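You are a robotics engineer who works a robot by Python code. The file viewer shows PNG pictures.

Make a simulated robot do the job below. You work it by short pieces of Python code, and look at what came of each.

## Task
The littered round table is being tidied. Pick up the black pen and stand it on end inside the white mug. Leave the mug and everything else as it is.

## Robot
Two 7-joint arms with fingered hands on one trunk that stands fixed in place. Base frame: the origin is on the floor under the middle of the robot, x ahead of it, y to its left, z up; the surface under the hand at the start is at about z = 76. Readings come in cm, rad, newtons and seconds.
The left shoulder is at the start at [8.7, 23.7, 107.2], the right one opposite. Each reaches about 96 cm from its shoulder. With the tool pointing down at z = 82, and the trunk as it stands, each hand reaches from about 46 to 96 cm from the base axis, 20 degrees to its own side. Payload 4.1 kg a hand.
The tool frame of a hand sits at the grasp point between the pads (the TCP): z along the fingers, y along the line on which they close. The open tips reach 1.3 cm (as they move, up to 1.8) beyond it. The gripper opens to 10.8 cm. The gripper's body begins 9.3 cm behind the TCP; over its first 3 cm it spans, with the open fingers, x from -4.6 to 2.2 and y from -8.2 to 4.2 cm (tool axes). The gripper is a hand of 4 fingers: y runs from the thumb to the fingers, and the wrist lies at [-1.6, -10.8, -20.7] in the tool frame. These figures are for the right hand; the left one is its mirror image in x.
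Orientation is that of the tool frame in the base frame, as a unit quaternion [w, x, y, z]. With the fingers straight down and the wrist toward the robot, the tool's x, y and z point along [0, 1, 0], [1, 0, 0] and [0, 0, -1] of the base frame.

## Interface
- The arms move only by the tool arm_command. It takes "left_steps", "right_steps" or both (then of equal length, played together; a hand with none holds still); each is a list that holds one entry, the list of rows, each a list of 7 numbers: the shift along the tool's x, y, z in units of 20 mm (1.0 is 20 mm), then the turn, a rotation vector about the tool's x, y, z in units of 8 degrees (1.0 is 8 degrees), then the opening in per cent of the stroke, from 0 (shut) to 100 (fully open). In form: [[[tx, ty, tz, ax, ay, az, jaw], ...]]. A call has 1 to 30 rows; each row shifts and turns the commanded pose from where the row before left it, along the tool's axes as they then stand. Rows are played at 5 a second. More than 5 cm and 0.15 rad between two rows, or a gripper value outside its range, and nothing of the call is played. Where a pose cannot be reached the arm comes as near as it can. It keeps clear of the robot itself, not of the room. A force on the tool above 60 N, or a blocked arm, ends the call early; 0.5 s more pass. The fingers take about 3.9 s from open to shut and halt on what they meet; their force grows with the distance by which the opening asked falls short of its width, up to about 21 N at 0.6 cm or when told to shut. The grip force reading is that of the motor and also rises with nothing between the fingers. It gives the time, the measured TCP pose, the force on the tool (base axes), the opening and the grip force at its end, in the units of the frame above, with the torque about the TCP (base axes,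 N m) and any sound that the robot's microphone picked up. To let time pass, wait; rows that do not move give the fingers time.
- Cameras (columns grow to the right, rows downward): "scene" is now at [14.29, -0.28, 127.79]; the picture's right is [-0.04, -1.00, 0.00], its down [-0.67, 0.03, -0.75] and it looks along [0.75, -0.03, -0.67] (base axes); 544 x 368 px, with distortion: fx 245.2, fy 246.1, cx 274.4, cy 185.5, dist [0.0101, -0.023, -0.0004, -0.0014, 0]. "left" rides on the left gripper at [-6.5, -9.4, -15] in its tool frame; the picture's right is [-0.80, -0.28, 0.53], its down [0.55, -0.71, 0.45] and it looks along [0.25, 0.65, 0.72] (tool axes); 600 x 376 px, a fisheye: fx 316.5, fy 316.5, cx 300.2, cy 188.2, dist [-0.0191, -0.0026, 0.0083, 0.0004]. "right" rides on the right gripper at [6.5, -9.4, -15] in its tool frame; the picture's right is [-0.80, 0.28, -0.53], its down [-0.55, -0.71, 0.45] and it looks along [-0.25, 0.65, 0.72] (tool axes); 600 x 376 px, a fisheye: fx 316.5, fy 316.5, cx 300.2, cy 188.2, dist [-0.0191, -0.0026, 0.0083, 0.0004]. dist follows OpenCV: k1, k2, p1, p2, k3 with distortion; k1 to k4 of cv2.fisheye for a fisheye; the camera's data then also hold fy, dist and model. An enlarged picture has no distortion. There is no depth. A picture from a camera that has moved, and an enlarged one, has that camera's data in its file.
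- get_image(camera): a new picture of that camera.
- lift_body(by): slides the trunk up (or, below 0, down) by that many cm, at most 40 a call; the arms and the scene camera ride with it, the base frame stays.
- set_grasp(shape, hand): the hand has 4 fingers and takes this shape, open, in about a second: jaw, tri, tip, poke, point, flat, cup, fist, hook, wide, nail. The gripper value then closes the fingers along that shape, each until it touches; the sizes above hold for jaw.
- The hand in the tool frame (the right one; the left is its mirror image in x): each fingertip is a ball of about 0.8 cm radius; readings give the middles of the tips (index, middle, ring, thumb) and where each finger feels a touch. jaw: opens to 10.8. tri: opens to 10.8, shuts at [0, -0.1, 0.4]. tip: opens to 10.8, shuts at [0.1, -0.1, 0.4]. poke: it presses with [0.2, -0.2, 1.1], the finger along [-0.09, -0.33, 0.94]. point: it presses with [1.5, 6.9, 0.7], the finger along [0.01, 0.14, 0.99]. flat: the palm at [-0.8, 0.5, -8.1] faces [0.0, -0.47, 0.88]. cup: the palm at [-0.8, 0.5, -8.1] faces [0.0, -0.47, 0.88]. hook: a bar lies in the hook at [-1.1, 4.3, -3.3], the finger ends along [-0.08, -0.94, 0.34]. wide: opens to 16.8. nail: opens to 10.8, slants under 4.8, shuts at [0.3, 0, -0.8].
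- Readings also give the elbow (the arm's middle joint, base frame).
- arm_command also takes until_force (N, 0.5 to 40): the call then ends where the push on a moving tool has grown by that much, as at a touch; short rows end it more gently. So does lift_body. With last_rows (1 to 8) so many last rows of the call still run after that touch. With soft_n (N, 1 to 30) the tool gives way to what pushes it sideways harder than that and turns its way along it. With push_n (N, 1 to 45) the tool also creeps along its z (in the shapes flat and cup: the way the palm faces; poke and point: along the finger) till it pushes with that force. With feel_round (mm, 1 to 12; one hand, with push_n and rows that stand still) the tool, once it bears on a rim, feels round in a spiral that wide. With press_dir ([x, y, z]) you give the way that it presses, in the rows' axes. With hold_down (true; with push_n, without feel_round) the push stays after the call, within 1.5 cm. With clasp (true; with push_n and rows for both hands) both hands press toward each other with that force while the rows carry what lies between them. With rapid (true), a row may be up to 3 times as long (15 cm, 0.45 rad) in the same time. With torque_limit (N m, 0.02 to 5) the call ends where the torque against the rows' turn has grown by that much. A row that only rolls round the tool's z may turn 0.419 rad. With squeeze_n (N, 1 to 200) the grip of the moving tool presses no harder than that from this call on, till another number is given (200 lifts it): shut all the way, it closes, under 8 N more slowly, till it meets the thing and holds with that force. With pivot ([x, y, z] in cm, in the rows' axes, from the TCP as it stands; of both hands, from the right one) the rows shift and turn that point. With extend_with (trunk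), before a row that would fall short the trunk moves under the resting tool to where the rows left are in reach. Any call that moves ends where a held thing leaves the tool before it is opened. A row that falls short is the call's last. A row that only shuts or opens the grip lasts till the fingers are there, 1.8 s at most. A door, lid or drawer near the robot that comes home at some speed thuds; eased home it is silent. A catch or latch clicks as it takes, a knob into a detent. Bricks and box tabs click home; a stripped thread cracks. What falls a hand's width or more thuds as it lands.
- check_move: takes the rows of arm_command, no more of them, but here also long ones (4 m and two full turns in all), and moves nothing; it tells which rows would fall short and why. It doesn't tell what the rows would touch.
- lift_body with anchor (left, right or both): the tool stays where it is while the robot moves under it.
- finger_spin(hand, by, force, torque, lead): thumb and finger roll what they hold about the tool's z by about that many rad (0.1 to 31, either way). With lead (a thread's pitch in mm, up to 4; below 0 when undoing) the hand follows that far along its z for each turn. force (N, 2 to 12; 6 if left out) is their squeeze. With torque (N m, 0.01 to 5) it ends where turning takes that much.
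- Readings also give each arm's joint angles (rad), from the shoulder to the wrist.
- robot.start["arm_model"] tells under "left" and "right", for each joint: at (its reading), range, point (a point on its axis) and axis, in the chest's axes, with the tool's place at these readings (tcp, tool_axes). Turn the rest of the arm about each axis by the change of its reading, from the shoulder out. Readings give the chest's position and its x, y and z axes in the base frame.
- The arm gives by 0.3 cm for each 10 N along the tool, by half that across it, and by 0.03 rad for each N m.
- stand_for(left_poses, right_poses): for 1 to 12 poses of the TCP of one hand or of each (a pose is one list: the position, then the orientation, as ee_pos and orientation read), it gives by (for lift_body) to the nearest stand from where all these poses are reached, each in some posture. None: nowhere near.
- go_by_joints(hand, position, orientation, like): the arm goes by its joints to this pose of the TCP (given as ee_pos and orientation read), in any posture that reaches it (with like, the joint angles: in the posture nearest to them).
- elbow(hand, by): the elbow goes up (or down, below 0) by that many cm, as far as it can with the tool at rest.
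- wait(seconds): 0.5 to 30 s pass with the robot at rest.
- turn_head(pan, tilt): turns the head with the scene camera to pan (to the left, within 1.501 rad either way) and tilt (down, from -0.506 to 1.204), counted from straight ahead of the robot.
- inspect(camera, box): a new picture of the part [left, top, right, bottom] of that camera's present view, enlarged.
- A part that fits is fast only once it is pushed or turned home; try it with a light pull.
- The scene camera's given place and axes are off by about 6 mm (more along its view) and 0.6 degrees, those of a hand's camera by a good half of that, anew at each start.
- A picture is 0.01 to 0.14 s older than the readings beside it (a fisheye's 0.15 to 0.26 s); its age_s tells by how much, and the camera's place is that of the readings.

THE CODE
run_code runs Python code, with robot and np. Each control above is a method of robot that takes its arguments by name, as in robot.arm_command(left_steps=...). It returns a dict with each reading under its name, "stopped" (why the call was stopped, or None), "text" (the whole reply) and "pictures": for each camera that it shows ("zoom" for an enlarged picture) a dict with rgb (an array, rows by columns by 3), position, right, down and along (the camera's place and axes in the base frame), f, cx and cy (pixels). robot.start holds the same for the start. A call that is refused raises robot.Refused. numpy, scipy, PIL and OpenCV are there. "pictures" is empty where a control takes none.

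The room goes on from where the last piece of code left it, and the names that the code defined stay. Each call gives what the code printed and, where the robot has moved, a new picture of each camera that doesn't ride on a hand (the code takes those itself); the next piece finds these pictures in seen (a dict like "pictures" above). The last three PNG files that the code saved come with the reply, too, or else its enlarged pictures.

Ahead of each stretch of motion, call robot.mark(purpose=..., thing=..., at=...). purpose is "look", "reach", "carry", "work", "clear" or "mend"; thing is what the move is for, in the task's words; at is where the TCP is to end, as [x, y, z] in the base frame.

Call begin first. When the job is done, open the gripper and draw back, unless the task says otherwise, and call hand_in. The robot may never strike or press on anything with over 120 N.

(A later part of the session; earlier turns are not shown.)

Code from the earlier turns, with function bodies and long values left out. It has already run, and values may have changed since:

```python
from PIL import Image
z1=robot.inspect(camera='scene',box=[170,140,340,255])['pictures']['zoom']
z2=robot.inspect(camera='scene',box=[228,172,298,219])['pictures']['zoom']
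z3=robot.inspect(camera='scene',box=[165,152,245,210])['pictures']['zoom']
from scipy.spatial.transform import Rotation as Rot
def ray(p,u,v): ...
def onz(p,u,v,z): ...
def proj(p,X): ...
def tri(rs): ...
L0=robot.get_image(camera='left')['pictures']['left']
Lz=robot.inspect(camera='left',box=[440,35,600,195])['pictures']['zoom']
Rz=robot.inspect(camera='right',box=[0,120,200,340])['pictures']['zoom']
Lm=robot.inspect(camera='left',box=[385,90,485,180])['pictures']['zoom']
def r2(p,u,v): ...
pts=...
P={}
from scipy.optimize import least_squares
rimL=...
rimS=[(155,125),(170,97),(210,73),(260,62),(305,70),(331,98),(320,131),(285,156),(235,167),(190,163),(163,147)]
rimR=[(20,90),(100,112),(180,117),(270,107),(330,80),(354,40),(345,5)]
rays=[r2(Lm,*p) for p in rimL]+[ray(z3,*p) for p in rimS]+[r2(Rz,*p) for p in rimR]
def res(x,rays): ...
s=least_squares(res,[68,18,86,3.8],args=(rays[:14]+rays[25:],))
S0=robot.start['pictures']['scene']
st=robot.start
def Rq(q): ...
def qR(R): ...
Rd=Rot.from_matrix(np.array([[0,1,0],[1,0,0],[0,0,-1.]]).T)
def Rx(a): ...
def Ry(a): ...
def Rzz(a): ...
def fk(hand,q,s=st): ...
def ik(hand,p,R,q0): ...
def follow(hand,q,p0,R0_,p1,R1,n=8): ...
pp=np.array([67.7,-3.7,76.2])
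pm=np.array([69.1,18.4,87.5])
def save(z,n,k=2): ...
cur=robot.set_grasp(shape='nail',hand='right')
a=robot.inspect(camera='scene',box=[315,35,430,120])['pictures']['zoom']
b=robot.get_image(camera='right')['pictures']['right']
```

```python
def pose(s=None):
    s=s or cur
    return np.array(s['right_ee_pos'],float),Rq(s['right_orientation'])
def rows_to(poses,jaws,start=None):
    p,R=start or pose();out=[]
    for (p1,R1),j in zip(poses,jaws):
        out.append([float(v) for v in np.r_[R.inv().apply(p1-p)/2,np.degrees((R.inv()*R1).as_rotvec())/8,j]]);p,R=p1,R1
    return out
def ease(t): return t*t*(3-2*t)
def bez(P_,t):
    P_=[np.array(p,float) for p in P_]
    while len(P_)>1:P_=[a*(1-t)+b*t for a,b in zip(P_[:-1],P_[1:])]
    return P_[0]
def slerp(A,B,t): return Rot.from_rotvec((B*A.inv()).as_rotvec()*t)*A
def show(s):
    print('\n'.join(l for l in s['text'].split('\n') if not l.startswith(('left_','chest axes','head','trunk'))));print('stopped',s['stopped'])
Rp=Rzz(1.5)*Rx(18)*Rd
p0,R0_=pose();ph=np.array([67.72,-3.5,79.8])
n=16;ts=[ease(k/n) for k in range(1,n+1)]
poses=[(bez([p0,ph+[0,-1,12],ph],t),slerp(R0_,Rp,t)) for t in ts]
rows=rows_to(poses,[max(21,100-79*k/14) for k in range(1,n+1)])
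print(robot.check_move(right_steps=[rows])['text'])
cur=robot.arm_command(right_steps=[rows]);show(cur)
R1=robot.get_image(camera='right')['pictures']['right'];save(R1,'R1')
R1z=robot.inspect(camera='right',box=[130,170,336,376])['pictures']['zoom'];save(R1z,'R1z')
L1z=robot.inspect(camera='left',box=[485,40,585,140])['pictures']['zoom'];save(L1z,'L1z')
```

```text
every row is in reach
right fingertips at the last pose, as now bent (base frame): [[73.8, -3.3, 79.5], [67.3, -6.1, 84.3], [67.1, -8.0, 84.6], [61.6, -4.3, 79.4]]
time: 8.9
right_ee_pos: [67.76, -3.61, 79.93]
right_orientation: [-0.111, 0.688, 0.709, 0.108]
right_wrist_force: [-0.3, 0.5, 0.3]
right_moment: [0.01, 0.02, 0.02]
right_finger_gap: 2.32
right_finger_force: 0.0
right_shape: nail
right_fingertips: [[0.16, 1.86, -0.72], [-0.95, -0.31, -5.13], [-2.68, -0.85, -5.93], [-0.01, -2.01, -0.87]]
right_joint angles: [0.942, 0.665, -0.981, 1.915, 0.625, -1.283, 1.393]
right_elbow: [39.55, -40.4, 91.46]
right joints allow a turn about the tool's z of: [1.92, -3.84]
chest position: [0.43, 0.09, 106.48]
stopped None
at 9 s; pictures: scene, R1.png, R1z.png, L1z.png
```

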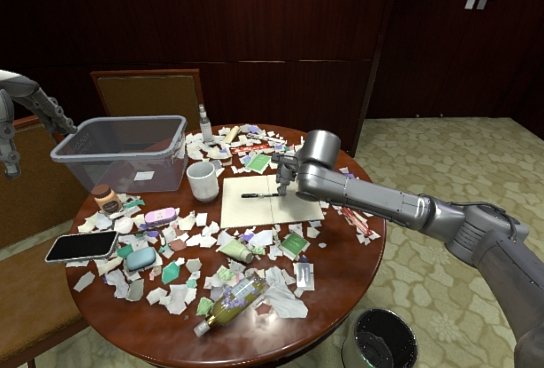

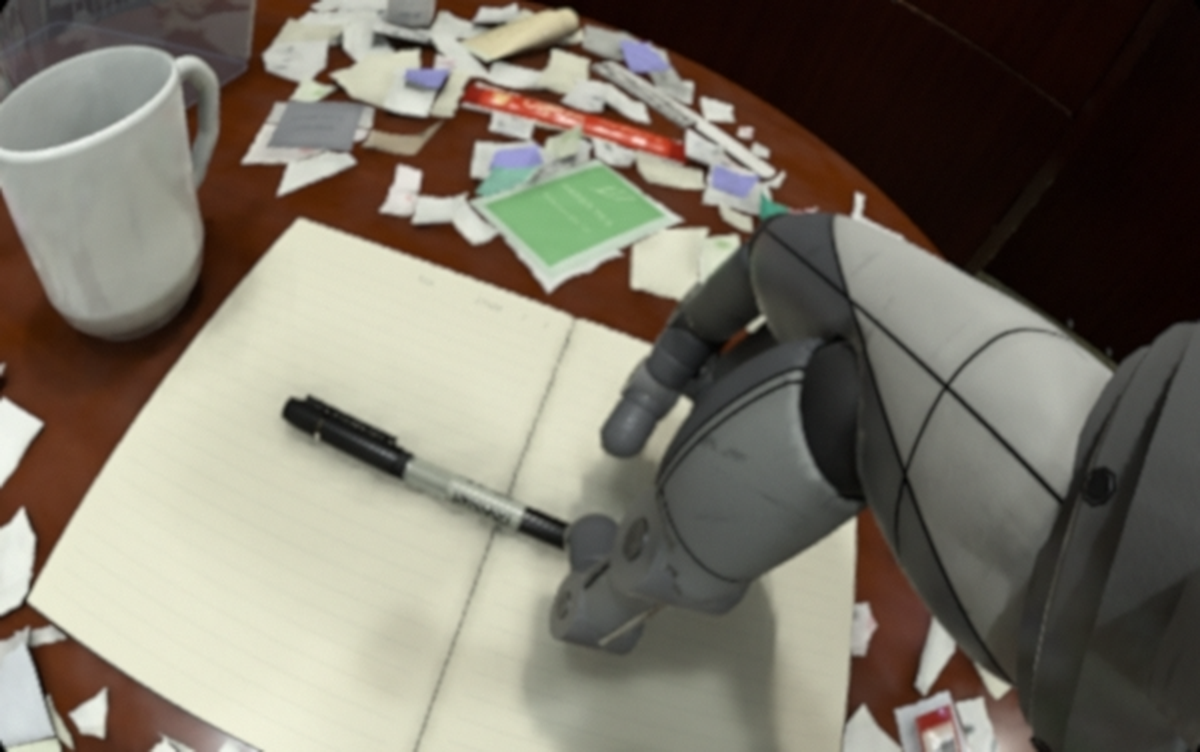

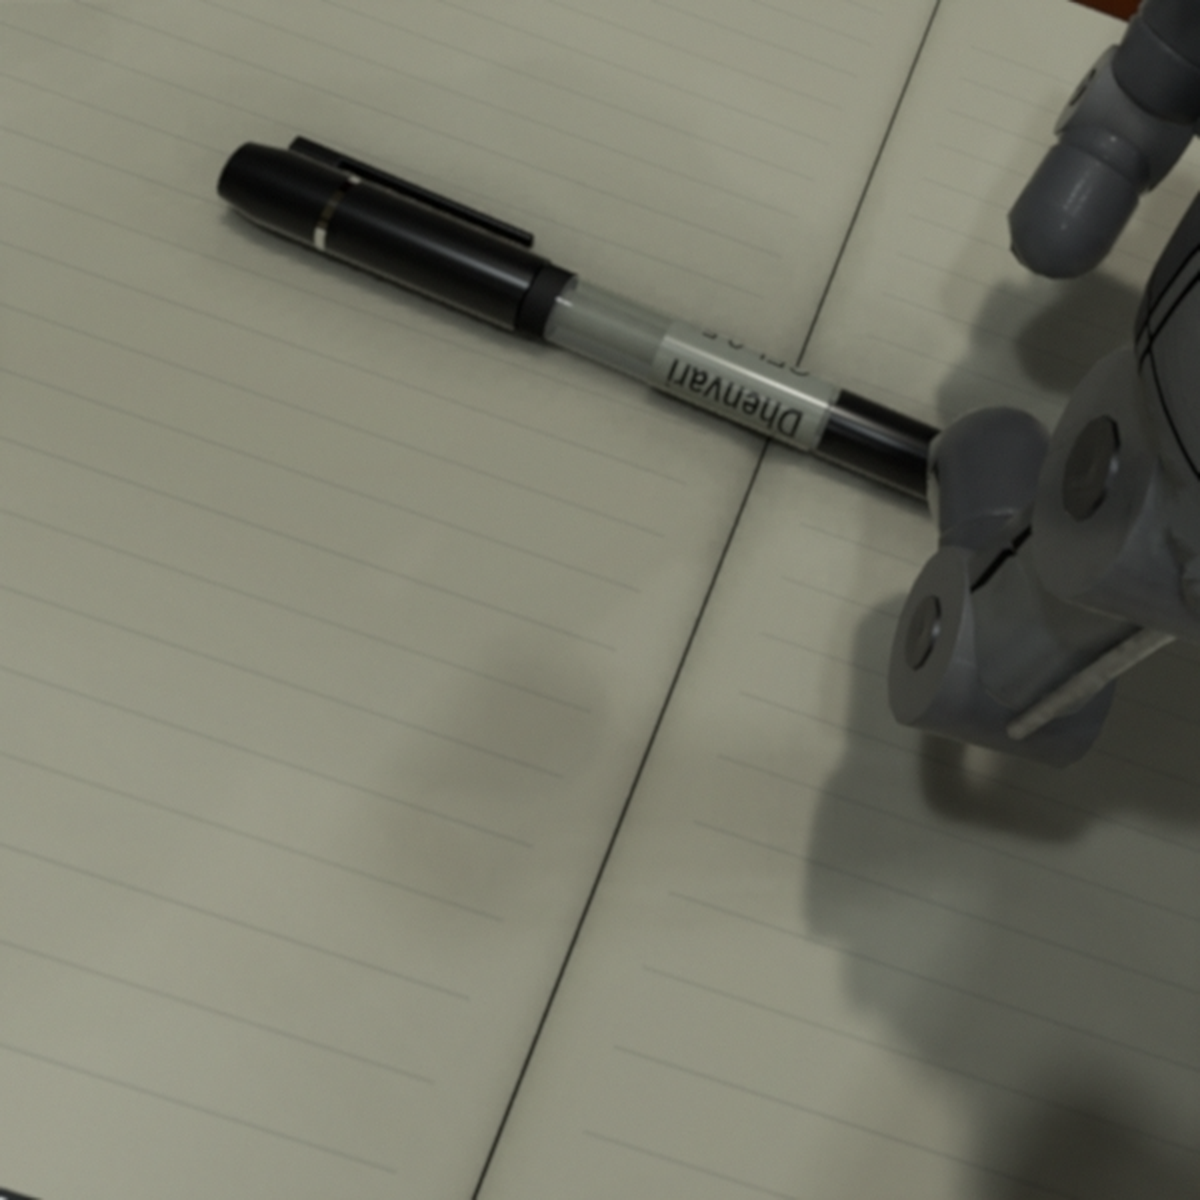

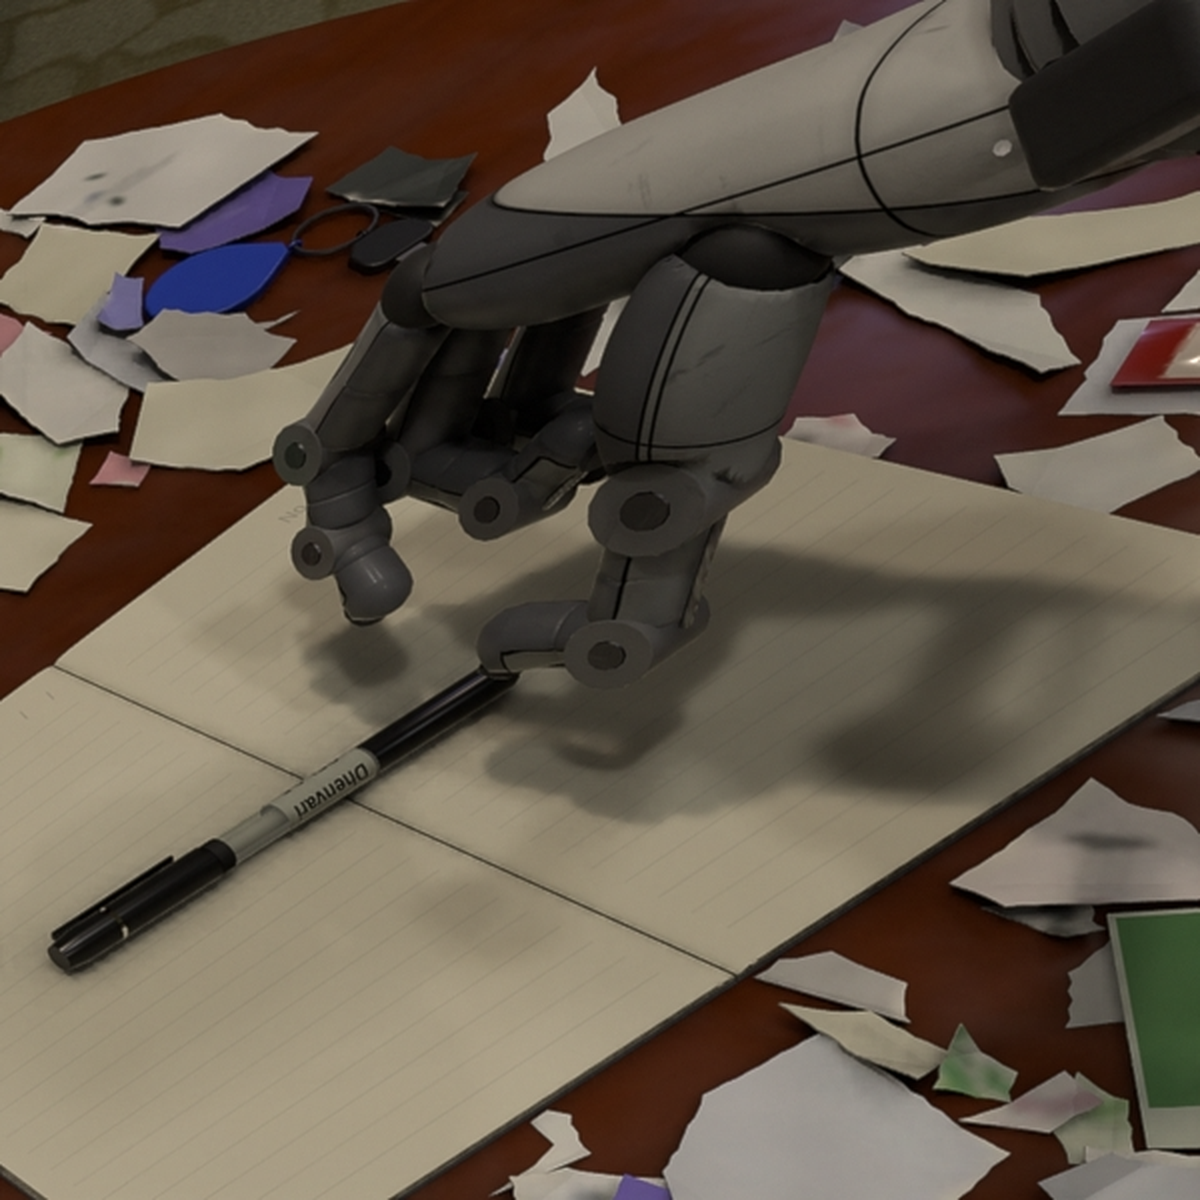

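```python
p,R=pose()
tips=p+R.apply(np.array(cur['right_fingertips']));print(tips)
print('proj R',proj(R1z,tips[[0,3]])*2+.5,'\nproj L',proj(L1z,tips[[0,3]])*2+.5)
for k,v in {'knuckle':[r2(L1z,606,655),r2(R1z,925,632)],'knuckle2':[r2(L1z,645,510),r2(R1z,1090,468)],
 'index':[r2(L1z,378,588),r2(R1z,1060,226)],'thumb':[r2(L1z,513,640),r2(R1z,995,462)],
 'cap':[r2(L1z,62,957),r2(R1z,236,170),r2(Rz,540,377)],'capRR':[r2(R1z,236,170),r2(Rz,540,377)],
 'band':[r2(L1z,365,764),r2(R1z,828,424),r2(Rz,778,491)],'bandRR':[r2(R1z,828,424),r2(Rz,778,491)],
 'spineFarRR':[r2(R1,576,317),r2(Rz,908,320)],'NL_RR':[r2(R1,28,600),r2(Rz,31,558)],'FL_RR':[r2(R1,299,217),r2(Rz,592,158)]}.items():
    X,e=tri(v);print(k,X,np.round(e,2),'tool',R.inv().apply(X-p))
for z in (75.9,76.1,76.3):print(z,onz(R1z,236/2,170/2,z),onz(R1z,930/2,465/2,z))
```

```text
[[69.621 -3.622 80.665]
 [67.522 -6.092 84.523]
 [67.039 -8.    84.755]
 [65.759 -3.946 80.754]]
proj R [[1060.963  226.091]
 [ 992.926  486.86 ]] 
proj L [[394.589 566.518]
 [540.219 613.215]]
knuckle [63.927 -3.84  80.495] [0.08 0.08] tool [ 0.064 -3.838 -0.574]
knuckle2 [64.49  -4.353 84.276] [0.1 0.1] tool [ 0.717 -3.29  -4.336]
index [70.147 -3.68  79.73 ] [0.13 0.13] tool [-0.197  2.384  0.148]
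thumb [66.49  -4.017 79.521] [0.17 0.17] tool [-0.476 -1.282  0.276]
cap [67.437  7.692 76.376] [0.18 0.17 0.07] tool [9.676 0.015 6.844]
capRR [67.239  7.342 77.166] [0.06 0.06] tool [ 9.591 -0.193  5.986]
band [67.749 -1.679 76.126] [0.18 0.16 0.15] tool [0.673 0.046 4.212]
bandRR [67.577 -1.774 76.838] [0.06 0.06] tool [ 0.806 -0.129  3.507]
spineFarRR [77.573 -0.21  76.419] [0.01 0.01] tool [1.88  9.909 4.296]
NL_RR [56.077 12.536 75.775] [0.05 0.05] tool [ 14.428 -11.195   8.998]
FL_RR [76.694 14.013 76.222] [0.01 0.01] tool [15.38   9.457  8.842]
75.9 [67.837  7.915 75.9  ] [68.031 -3.462 75.9  ]
76.1 [67.742  7.813 76.1  ] [67.935 -3.451 76.1  ]
76.3 [67.648  7.711 76.3  ] [67.838 -3.44  76.3  ]
at 9 s; pictures: none, as the robot has not moved
```

```python
S1z=robot.inspect(camera='scene',box=[235,155,315,209])['pictures']['zoom'];save(S1z,'S1z')
R1m=robot.inspect(camera='right',box=[0,10,125,175])['pictures']['zoom'];save(R1m,'R1m')
R1t=robot.inspect(camera='right',box=[230,190,380,340])['pictures']['zoom'];save(R1t,'R1t')
hover=cur
```

```text
at 9 s; pictures: S1z.png, R1m.png, R1t.png
```

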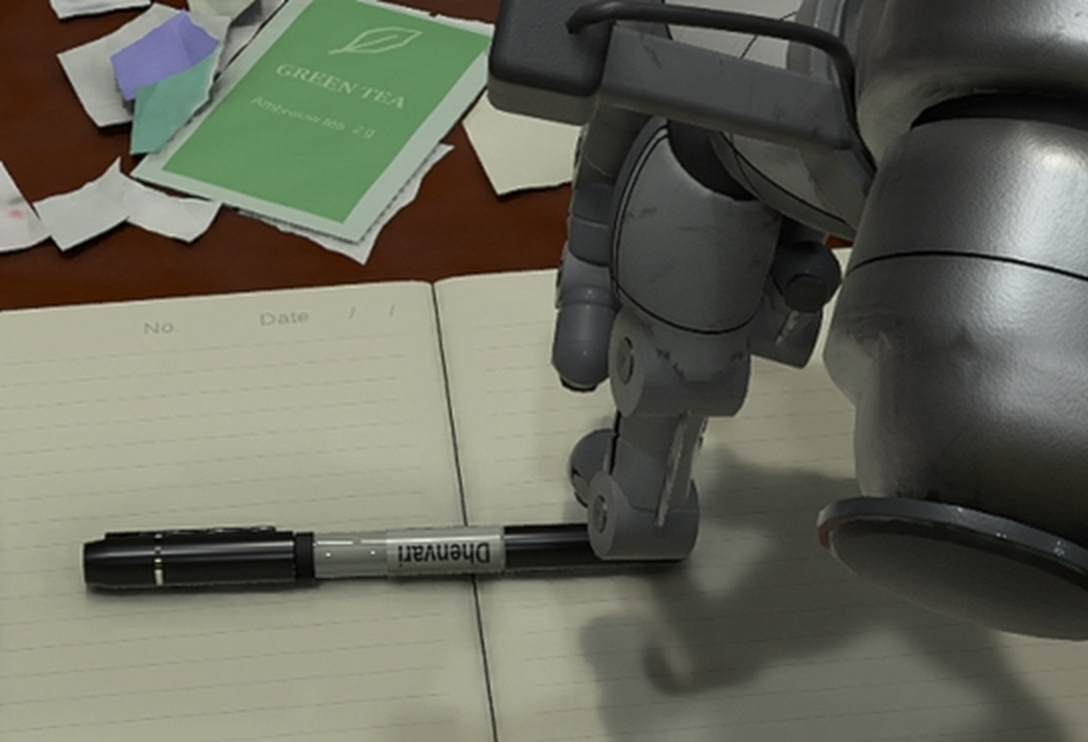

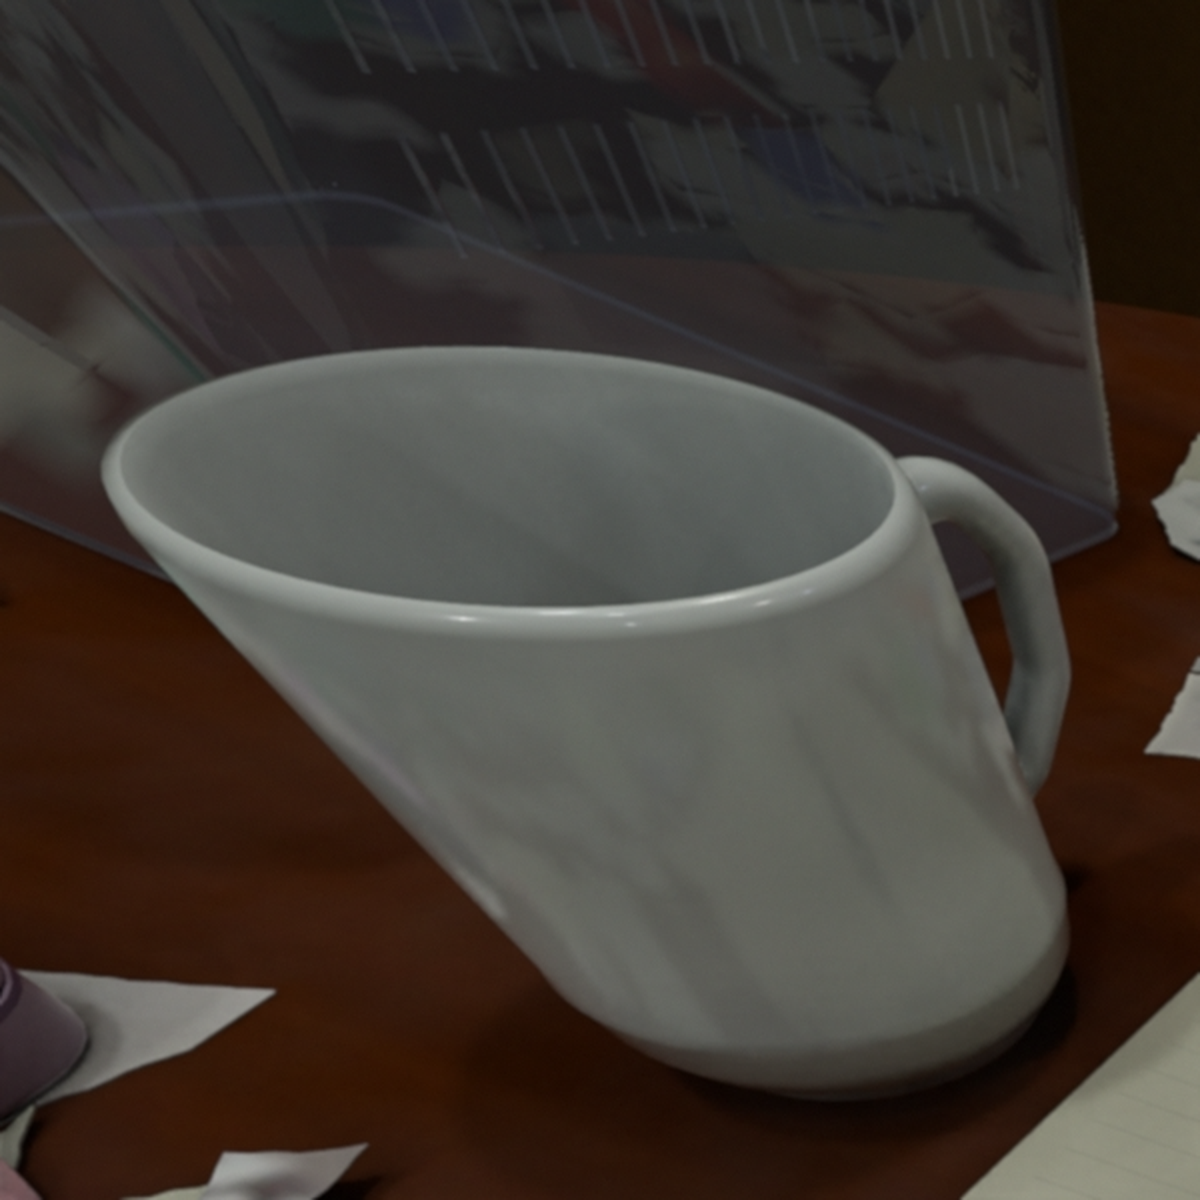

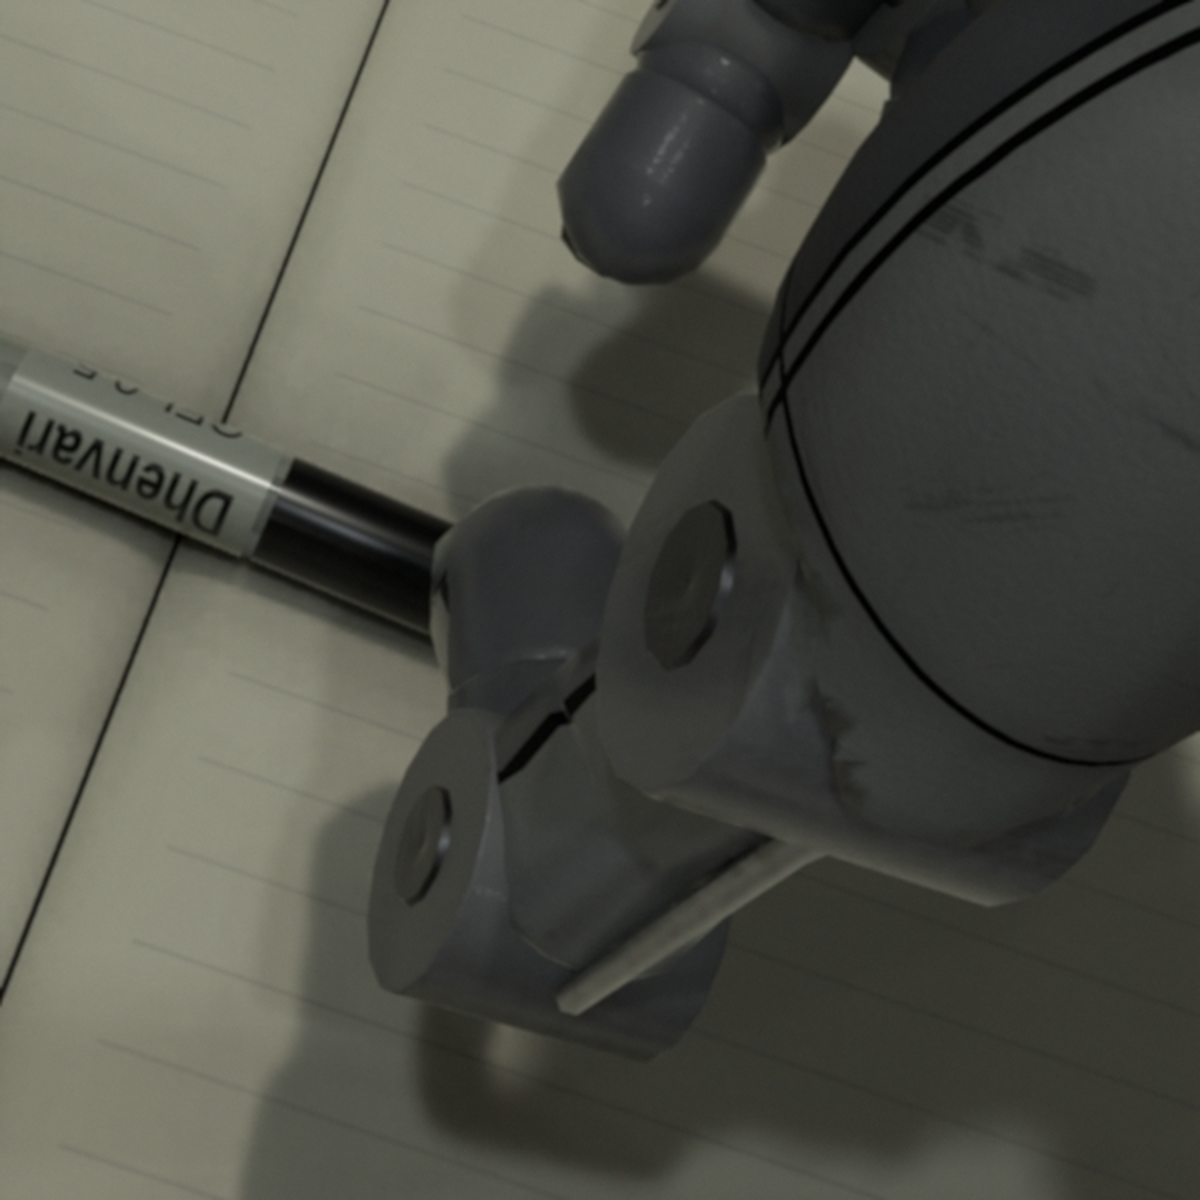

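```python
def cr(x,c,pic,u,v,k=2):
    o,d=r2(pic,u,v) if k==2 else ray(pic,u,v)
    e=x[6*c:6*c+6];M=np.array([pic['right'],pic['down'],pic['along']]).T
    return o+M@e[:3],Rot.from_rotvec(M@e[3:]).apply(d)
obs={'cap':[(0,z2,102,191,1),(1,Lz,243,777),(2,Rz,540,377),(2,R1z,236,170)],
'tail':[(0,z2,443,179,1),(1,Lz,547,584),(2,Rz,868,534)],
'band':[(0,S1z,505,548),(1,L1z,367,762),(2,R1z,828,422),(2,Rz,778,491)],
'spineFar':[(0,z2,300,30,1),(1,Lz,238,580),(2,Rz,908,320),(2,R1,576,317)],
'spineNear':[(0,z1,330,268,1),(1,Lz,700,789),(2,Rz,552,729)],
'cornNL':[(0,z1,161,283,1),(1,Lz,342,1020),(2,Rz,31,558),(2,R1,28,600)],
'cornNR':[(0,z1,493,253,1),(1,Lz,1117,517),(2,Rz,947,859)],
'cornFR':[(0,z1,442,104,1),(1,Lz,509,374),(2,Rz,1172,453)],
'cornFL':[(0,z3,391,169,1),(2,R1,299,217),(2,Rz,592,158)],
'kn':[(0,S1z,597,514),(1,L1z,606,655),(2,R1t,422,843)],
'kn2':[(0,S1z,624,358),(1,L1z,645,510),(2,R1t,687,583)]}
p_=np.array([64.02,-20.29,108.53]);R_=Rq([0,0.707,0.708,-0.002])
known=[(tips[0],(2,R1t,640,205)),(tips[0],(1,L1z,378,588)),(tips[0],(0,S1z,581,358)),
 (tips[3],(2,R1t,533,585)),(tips[3],(1,L1z,513,642)),(tips[3],(0,S1z,603,463)),
 (p_+R_.apply([0.02,6.04,0.27]),(0,a,358,440)),(p_+R_.apply([-0.71,-6.06,0.22]),(0,a,546,636))]
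rim=[(1,Lm,*q) for q in rimL]+[(0,z3,*q,1) for q in rimS]+[(2,Rz,*q) for q in rimR]+[(2,R1m,*q) for q in [(112,470),(150,415),(280,366),(460,350),(650,365),(800,405),(890,460),(903,510),(850,562),(720,602),(550,613),(350,597),(200,550)]]
def resid(x):
    r=list(x[:18]/np.array([.5,.5,.8,.008,.008,.008]+[.3,.3,.45,.005,.005,.005]*2))
    for k,v in obs.items():
        rs=[cr(x,*o) for o in v];X,_=tri(rs)
        for o,d in rs:r+=list(np.cross(X-o,d)/0.08)
        if k.startswith(('corn','spine')): r.append((X[2]-x[22])/0.1)
    for X,ob in known:
        o,d=cr(x,*ob);r+=list(np.cross(X-o,d)/0.08)
    for ob in rim:
        o,d=cr(x,*ob);r.append((np.linalg.norm((o+d*(x[20]-o[2])/d[2])[:2]-x[18:20])-x[21])/0.15)
    return r
s=least_squares(resid,np.r_[np.zeros(18),69,18,86,3.7,76]);cal=s.x;print(cal,np.sqrt(np.mean(s.fun**2)))
for k,v in obs.items():
    X,e=tri([cr(cal,*o) for o in v]);P[k]=X;print(k,X,np.round(e,2))
```

```text
[ 0.495 -0.448 -0.494 -0.003 -0.007 -0.003  0.167 -0.354 -0.071  0.007
  0.002  0.001 -0.028  0.06  -0.127 -0.003  0.001 -0.001 68.833 17.944
 85.994  3.71  76.239] 0.47505071305574503
cap [67.154  7.389 76.941] [0.02 0.03 0.07 0.05]
tail [67.426 -5.767 76.893] [0.04 0.09 0.12]
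band [67.326 -1.876 77.034] [0.07 0.07 0.03 0.04]
spineFar [77.466 -0.283 76.261] [0.06 0.05 0.04 0.08]
spineNear [57.038 -1.948 76.138] [0.05 0.05 0.03]
cornNL [55.905 12.173 76.253] [0.04 0.04 0.03 0.05]
cornNR [ 58.147 -16.071  76.211] [0.03 0.04 0.02]
cornFR [ 78.601 -14.441  76.271] [0.1  0.07 0.09]
cornFL [76.417 13.825 76.302] [0.03 0.03 0.02]
kn [63.404 -3.683 81.725] [0.07 0.05 0.03]
kn2 [63.889 -4.162 85.442] [0.02 0.05 0.04]
at 9 s; pictures: none, as the robot has not moved
```

```python
p,R=pose()
robot.mark(purpose='reach',thing='black pen',at=[67.45,-3.4,76.35])
dz=[.4,.9,1.4,1.9,2.35,2.7,2.95,3.15]+list(np.arange(3.25,4.2,.09))
poses=[(p+np.array([-.31,.2,0])*min(1,d/1.9)+[0,0,-d],R) for d in dz]
cur=robot.arm_command(right_steps=[rows_to(poses,[21]*len(poses))],until_force=2.5);show(cur)
R2t=robot.inspect(camera='right',box=[230,170,380,320])['pictures']['zoom'];save(R2t,'R2t')
L2z=robot.inspect(camera='left',box=[485,55,565,135])['pictures']['zoom'];save(L2z,'L2z')
```

```text
time: 12.0
right_ee_pos: [67.32, -3.33, 76.52]
right_orientation: [-0.111, 0.688, 0.709, 0.108]
right_wrist_force: [0.7, 0.0, 0.9]
right_moment: [-0.02, -0.02, 0.0]
right_finger_gap: 2.32
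right_finger_force: 0.0
right_shape: nail
right_fingertips: [[0.17, 1.86, -0.76], [-0.95, -0.31, -5.13], [-2.68, -0.85, -5.93], [-0.01, -2.01, -0.87]]
right_joint angles: [0.894, 0.642, -1.005, 1.885, 0.565, -1.243, 1.389]
right_elbow: [38.6, -39.92, 89.38]
right joints allow a turn about the tool's z of: [1.92, -1.047]
chest position: [0.42, 0.1, 106.47]
stopped in row 13 (right hand): the force on the tool changed by as much as was asked; the commanded pose now lies on the row's line, as far along as the tool got
stopped stopped in row 13 (right hand): the force on the tool changed by as much as was asked; the commanded pose now lies on the row's line, as far along as the tool got
at 12 s; pictures: scene, R2t.png, L2z.png
```

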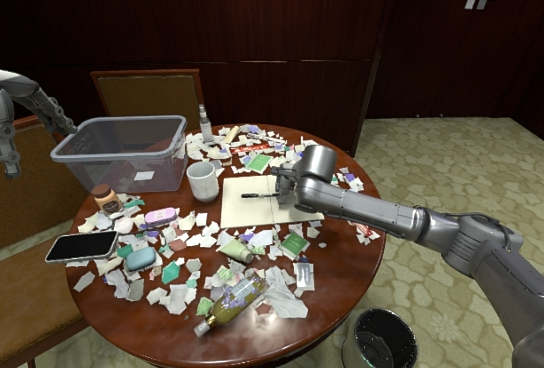

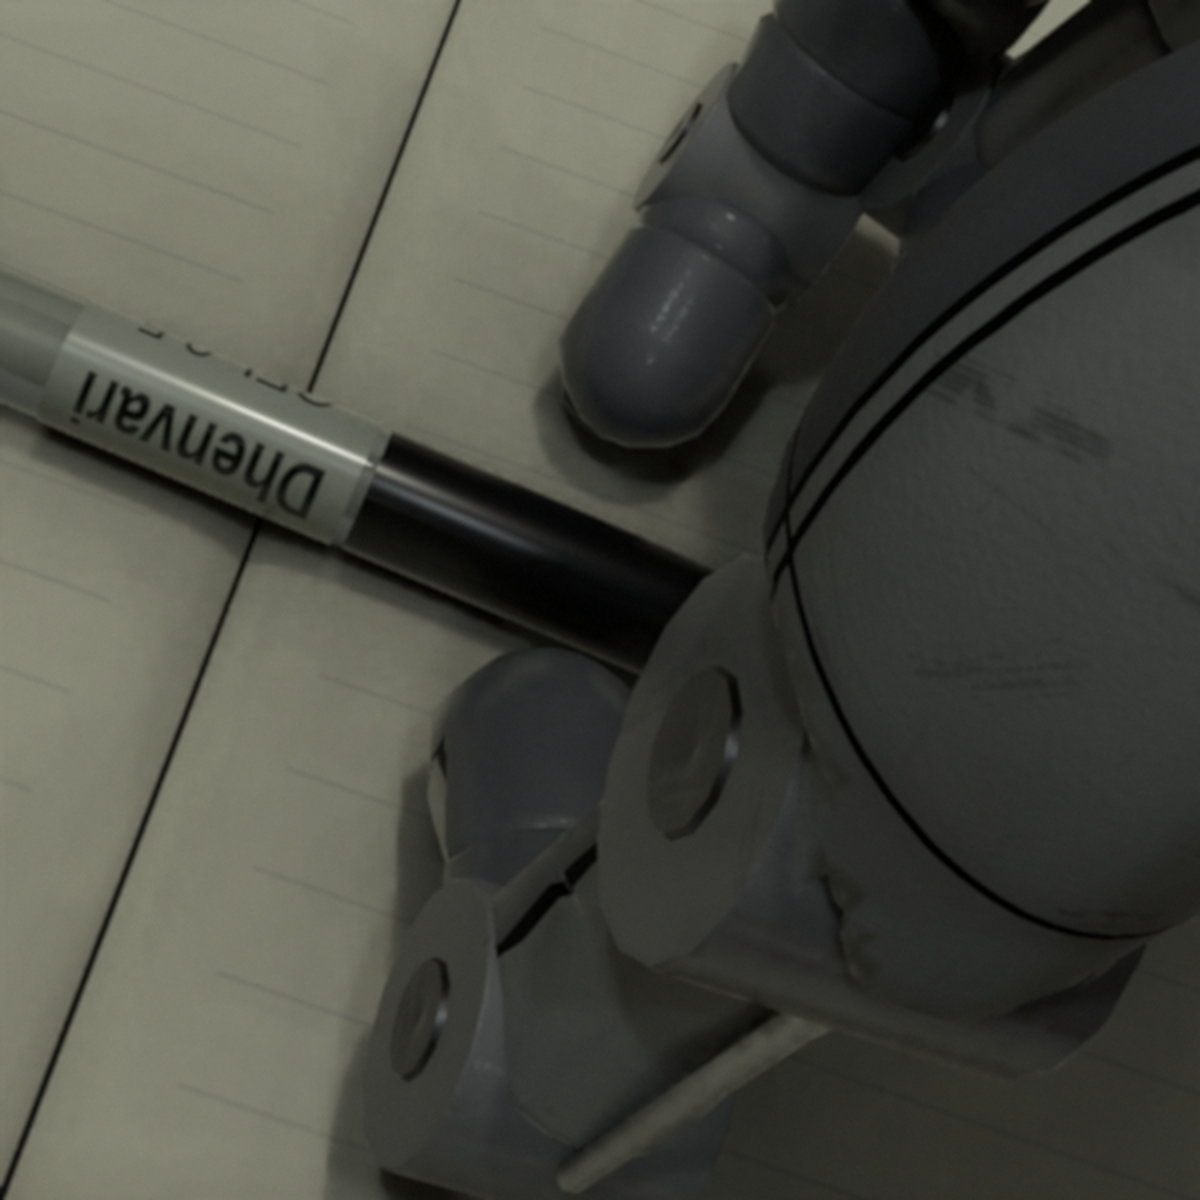

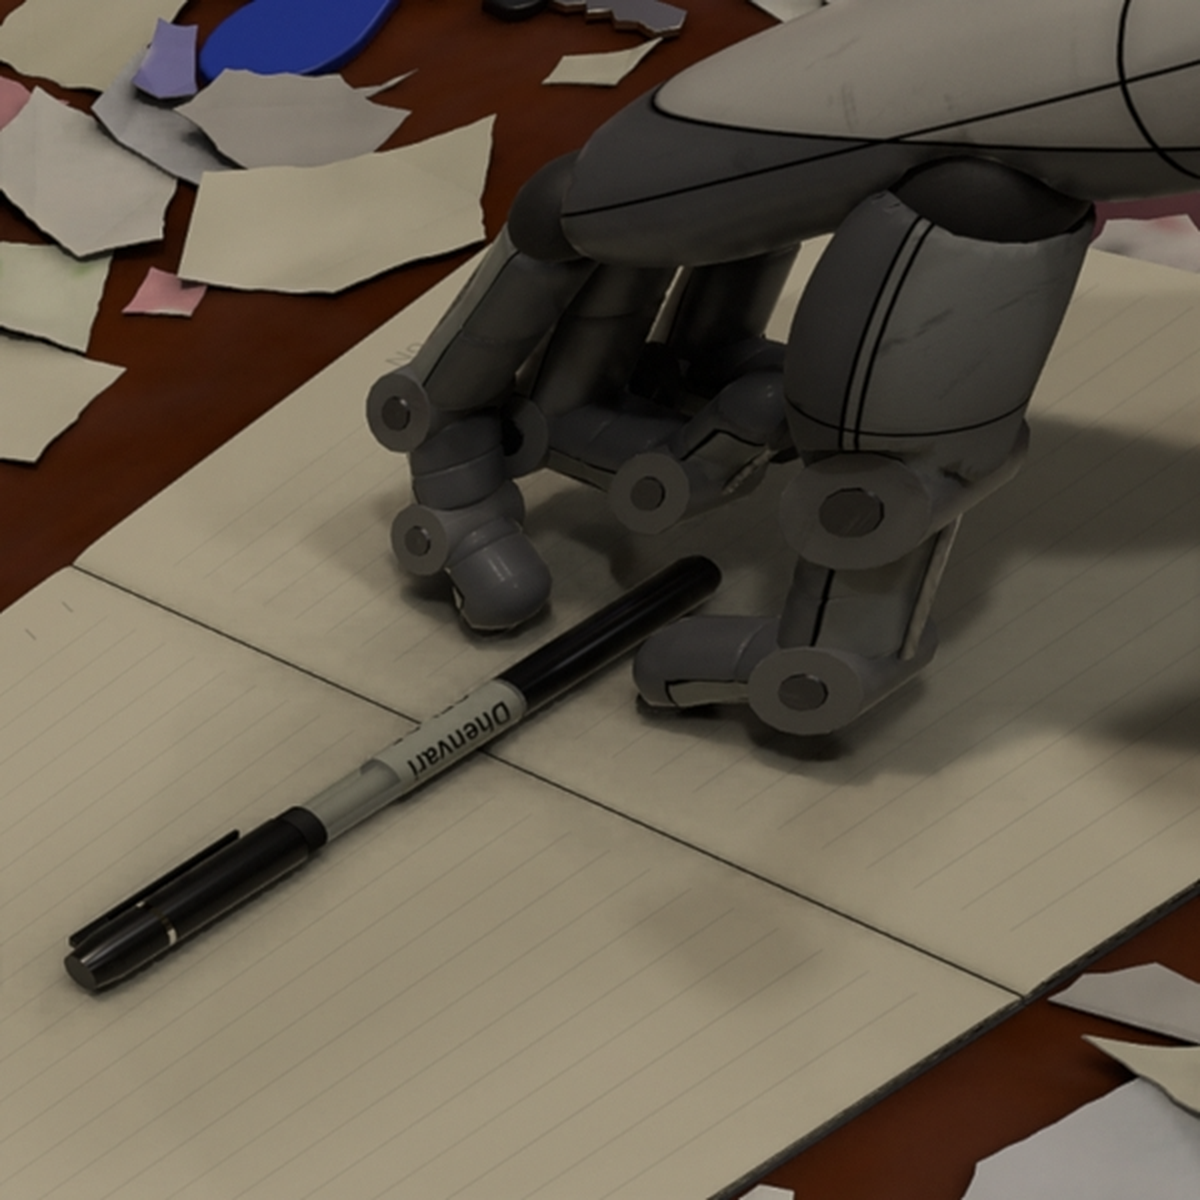

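```python
p,R=pose()
dn=[float(v) for v in R.inv().apply([0,0,-1])]
rows=[[0,0,0,0,0,0,21]]*3+[[0,0,0,0,0,0,0]]*3
cur=robot.arm_command(right_steps=[rows],push_n=3,press_dir=dn,squeeze_n=6);show(cur)
R3t=robot.inspect(camera='right',box=[230,170,380,320])['pictures']['zoom'];save(R3t,'R3t')
L3z=robot.inspect(camera='left',box=[485,55,565,135])['pictures']['zoom'];save(L3z,'L3z')
```

```text
time: 14.7
right_ee_pos: [67.36, -3.42, 76.45]
right_orientation: [-0.111, 0.688, 0.709, 0.108]
right_wrist_force: [0.0, -1.0, 3.1]
right_mean force: [0.38, 0.01, 2.56]
right_moment: [0.02, 0.0, -0.04]
right_finger_gap: 0.51
right_finger_force: 6.0
right_shape: nail
right_fingertips: [[0.32, 0.99, -0.74], [-0.88, -0.45, -6.18], [-2.77, -0.65, -6.95], [0.18, -1.04, -0.91]]
right_touch: [[0.07, 0.47, -0.52], -, -, [0.13, -0.3, -0.56]]
right_joint angles: [0.892, 0.641, -1.005, 1.883, 0.562, -1.241, 1.389]
right_elbow: [38.37, -39.99, 89.32]
right joints allow a turn about the tool's z of: [1.92, -1.047]
chest position: [0.39, 0.1, 106.48]
stopped None
at 15 s; pictures: scene, R3t.png, L3z.png
```

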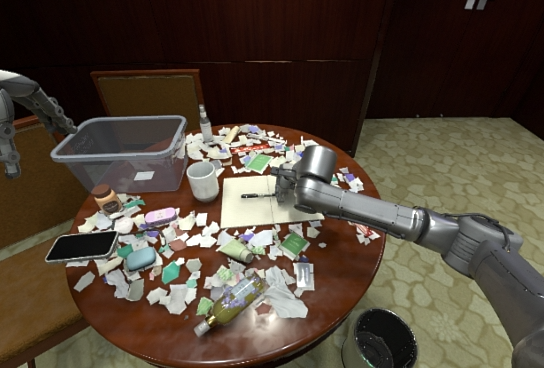

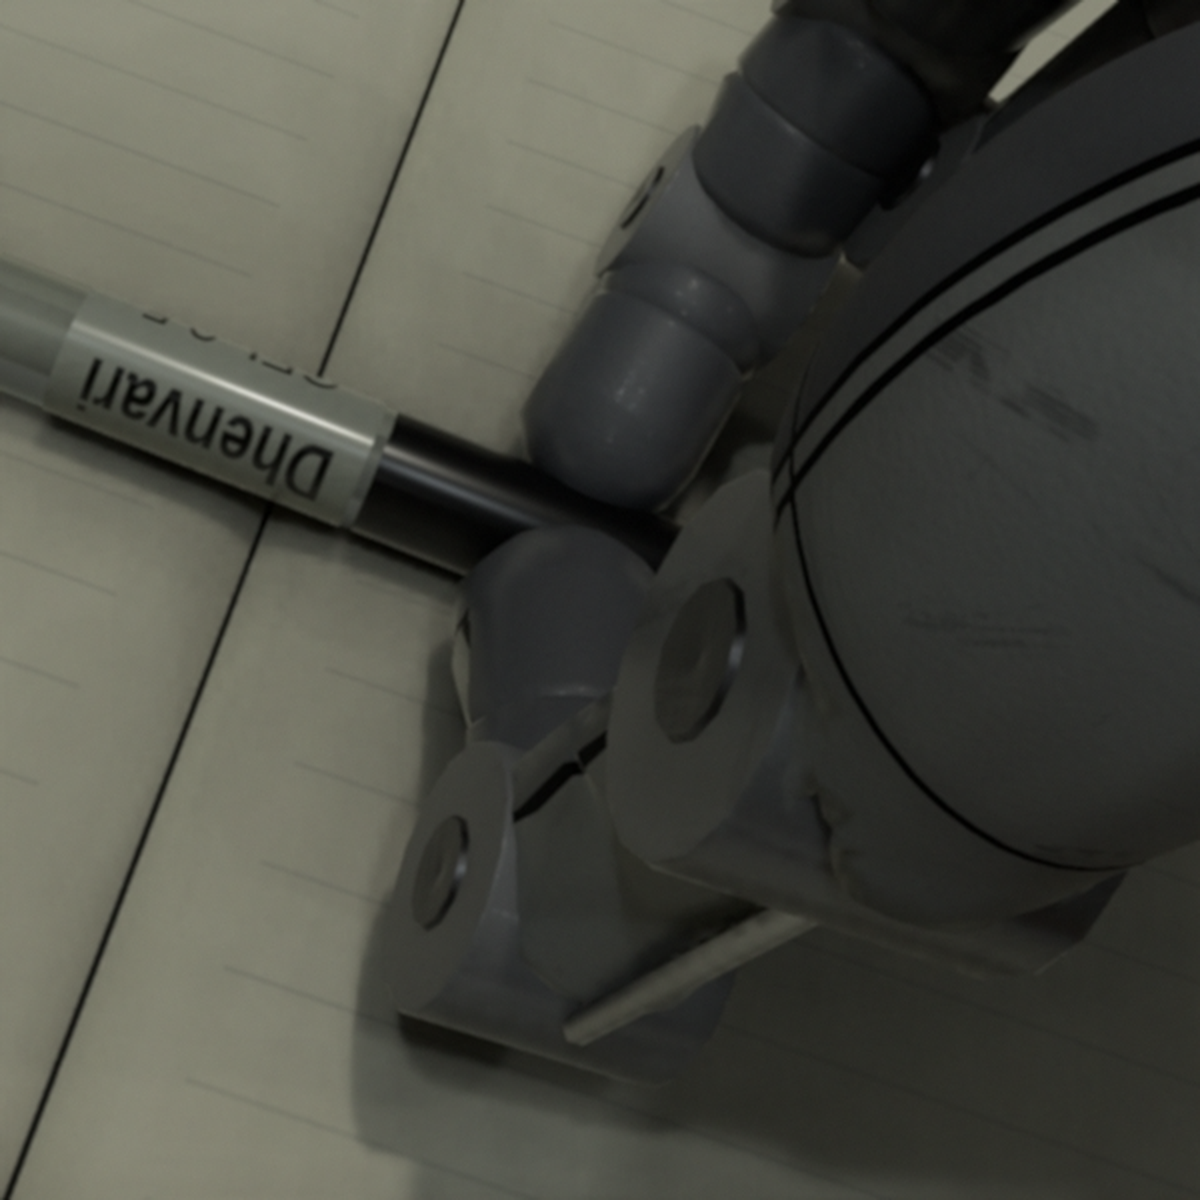

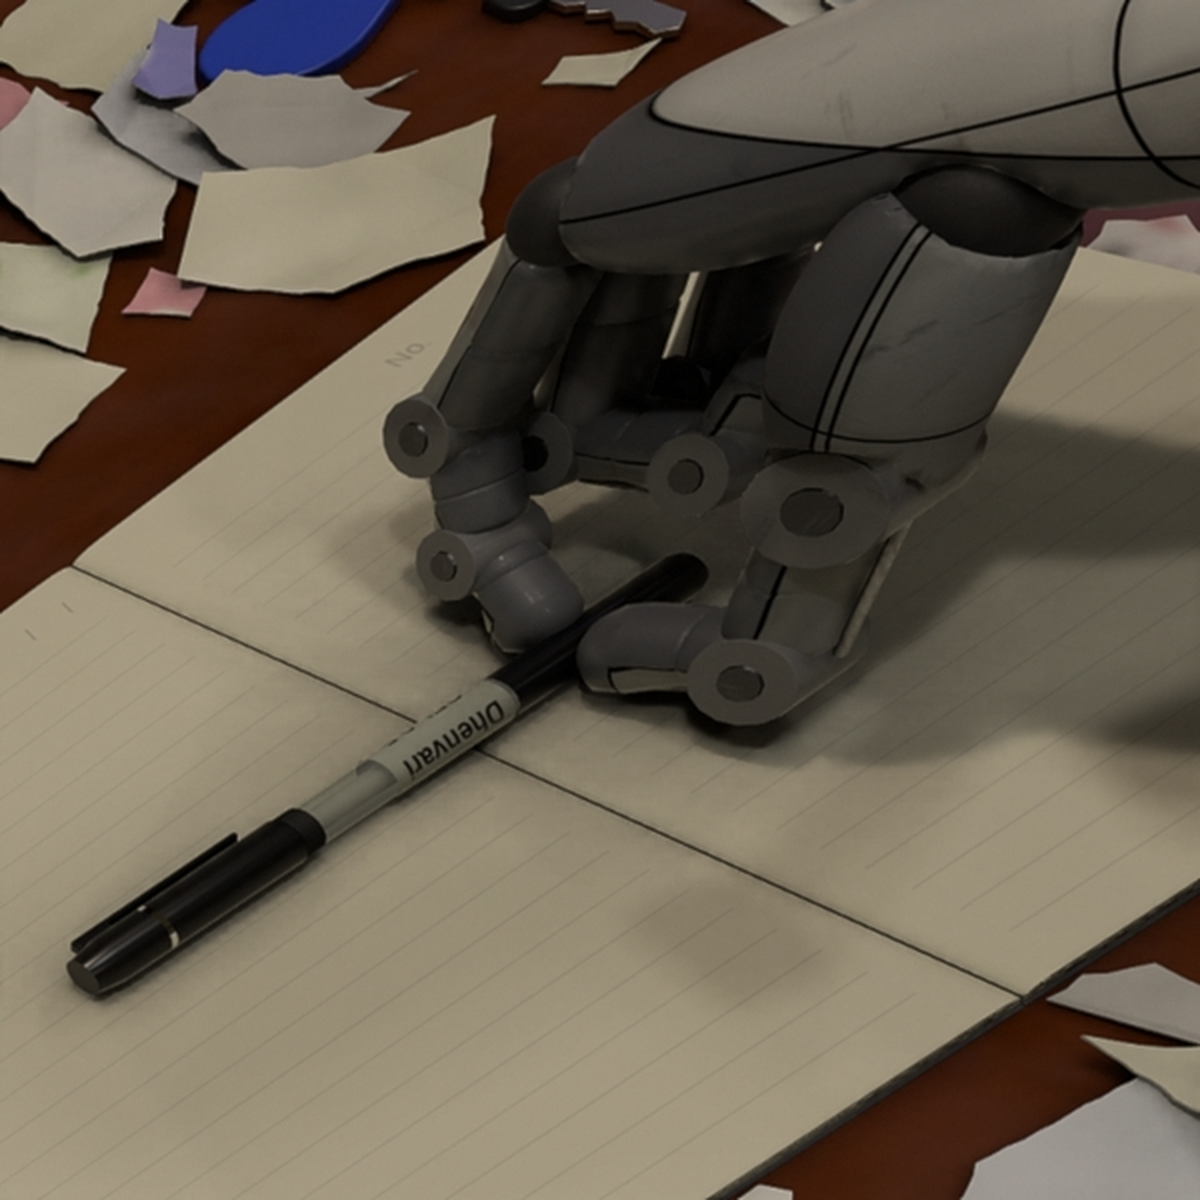

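```python
p,R=pose();grasp=cur
robot.mark(purpose='carry',thing='black pen',at=[68.8,18.0,87.8])
dz=[.4,1.1,1.9,2.7,3.5,4.3,5.1]
cur=robot.arm_command(right_steps=[rows_to([(p+[0,0,d],R) for d in dz],[0]*len(dz))]);show(cur)
R4z=robot.inspect(camera='right',box=[90,130,350,330])['pictures']['zoom'];save(R4z,'R4z')
L4z=robot.inspect(camera='left',box=[480,40,575,135])['pictures']['zoom'];save(L4z,'L4z')
S4z=robot.inspect(camera='scene',box=[225,152,315,213])['pictures']['zoom'];save(S4z,'S4z')
```

```text
time: 16.1
right_ee_pos: [67.32, -3.41, 79.96]
right_orientation: [-0.11, 0.688, 0.709, 0.108]
right_wrist_force: [0.3, -0.9, 0.5]
right_moment: [0.01, 0.0, 0.01]
right_finger_gap: 0.01
right_finger_force: 1.4
right_shape: nail
right_fingertips: [[0.35, 0.86, -0.68], [-0.89, -0.42, -5.18], [-2.69, -0.66, -6.05], [0.26, -0.75, -0.89]]
right_joint angles: [0.937, 0.656, -0.969, 1.923, 0.62, -1.302, 1.389]
right_elbow: [39.58, -39.96, 91.26]
right joints allow a turn about the tool's z of: [1.92, -3.84]
chest position: [0.43, 0.1, 106.48]
stopped in row 6 (right hand): the held thing left the tool; the commanded pose is now the measured one
stopped stopped in row 6 (right hand): the held thing left the tool; the commanded pose is now the measured one
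at 16 s; pictures: scene, R4z.png, L4z.png, S4z.png
```

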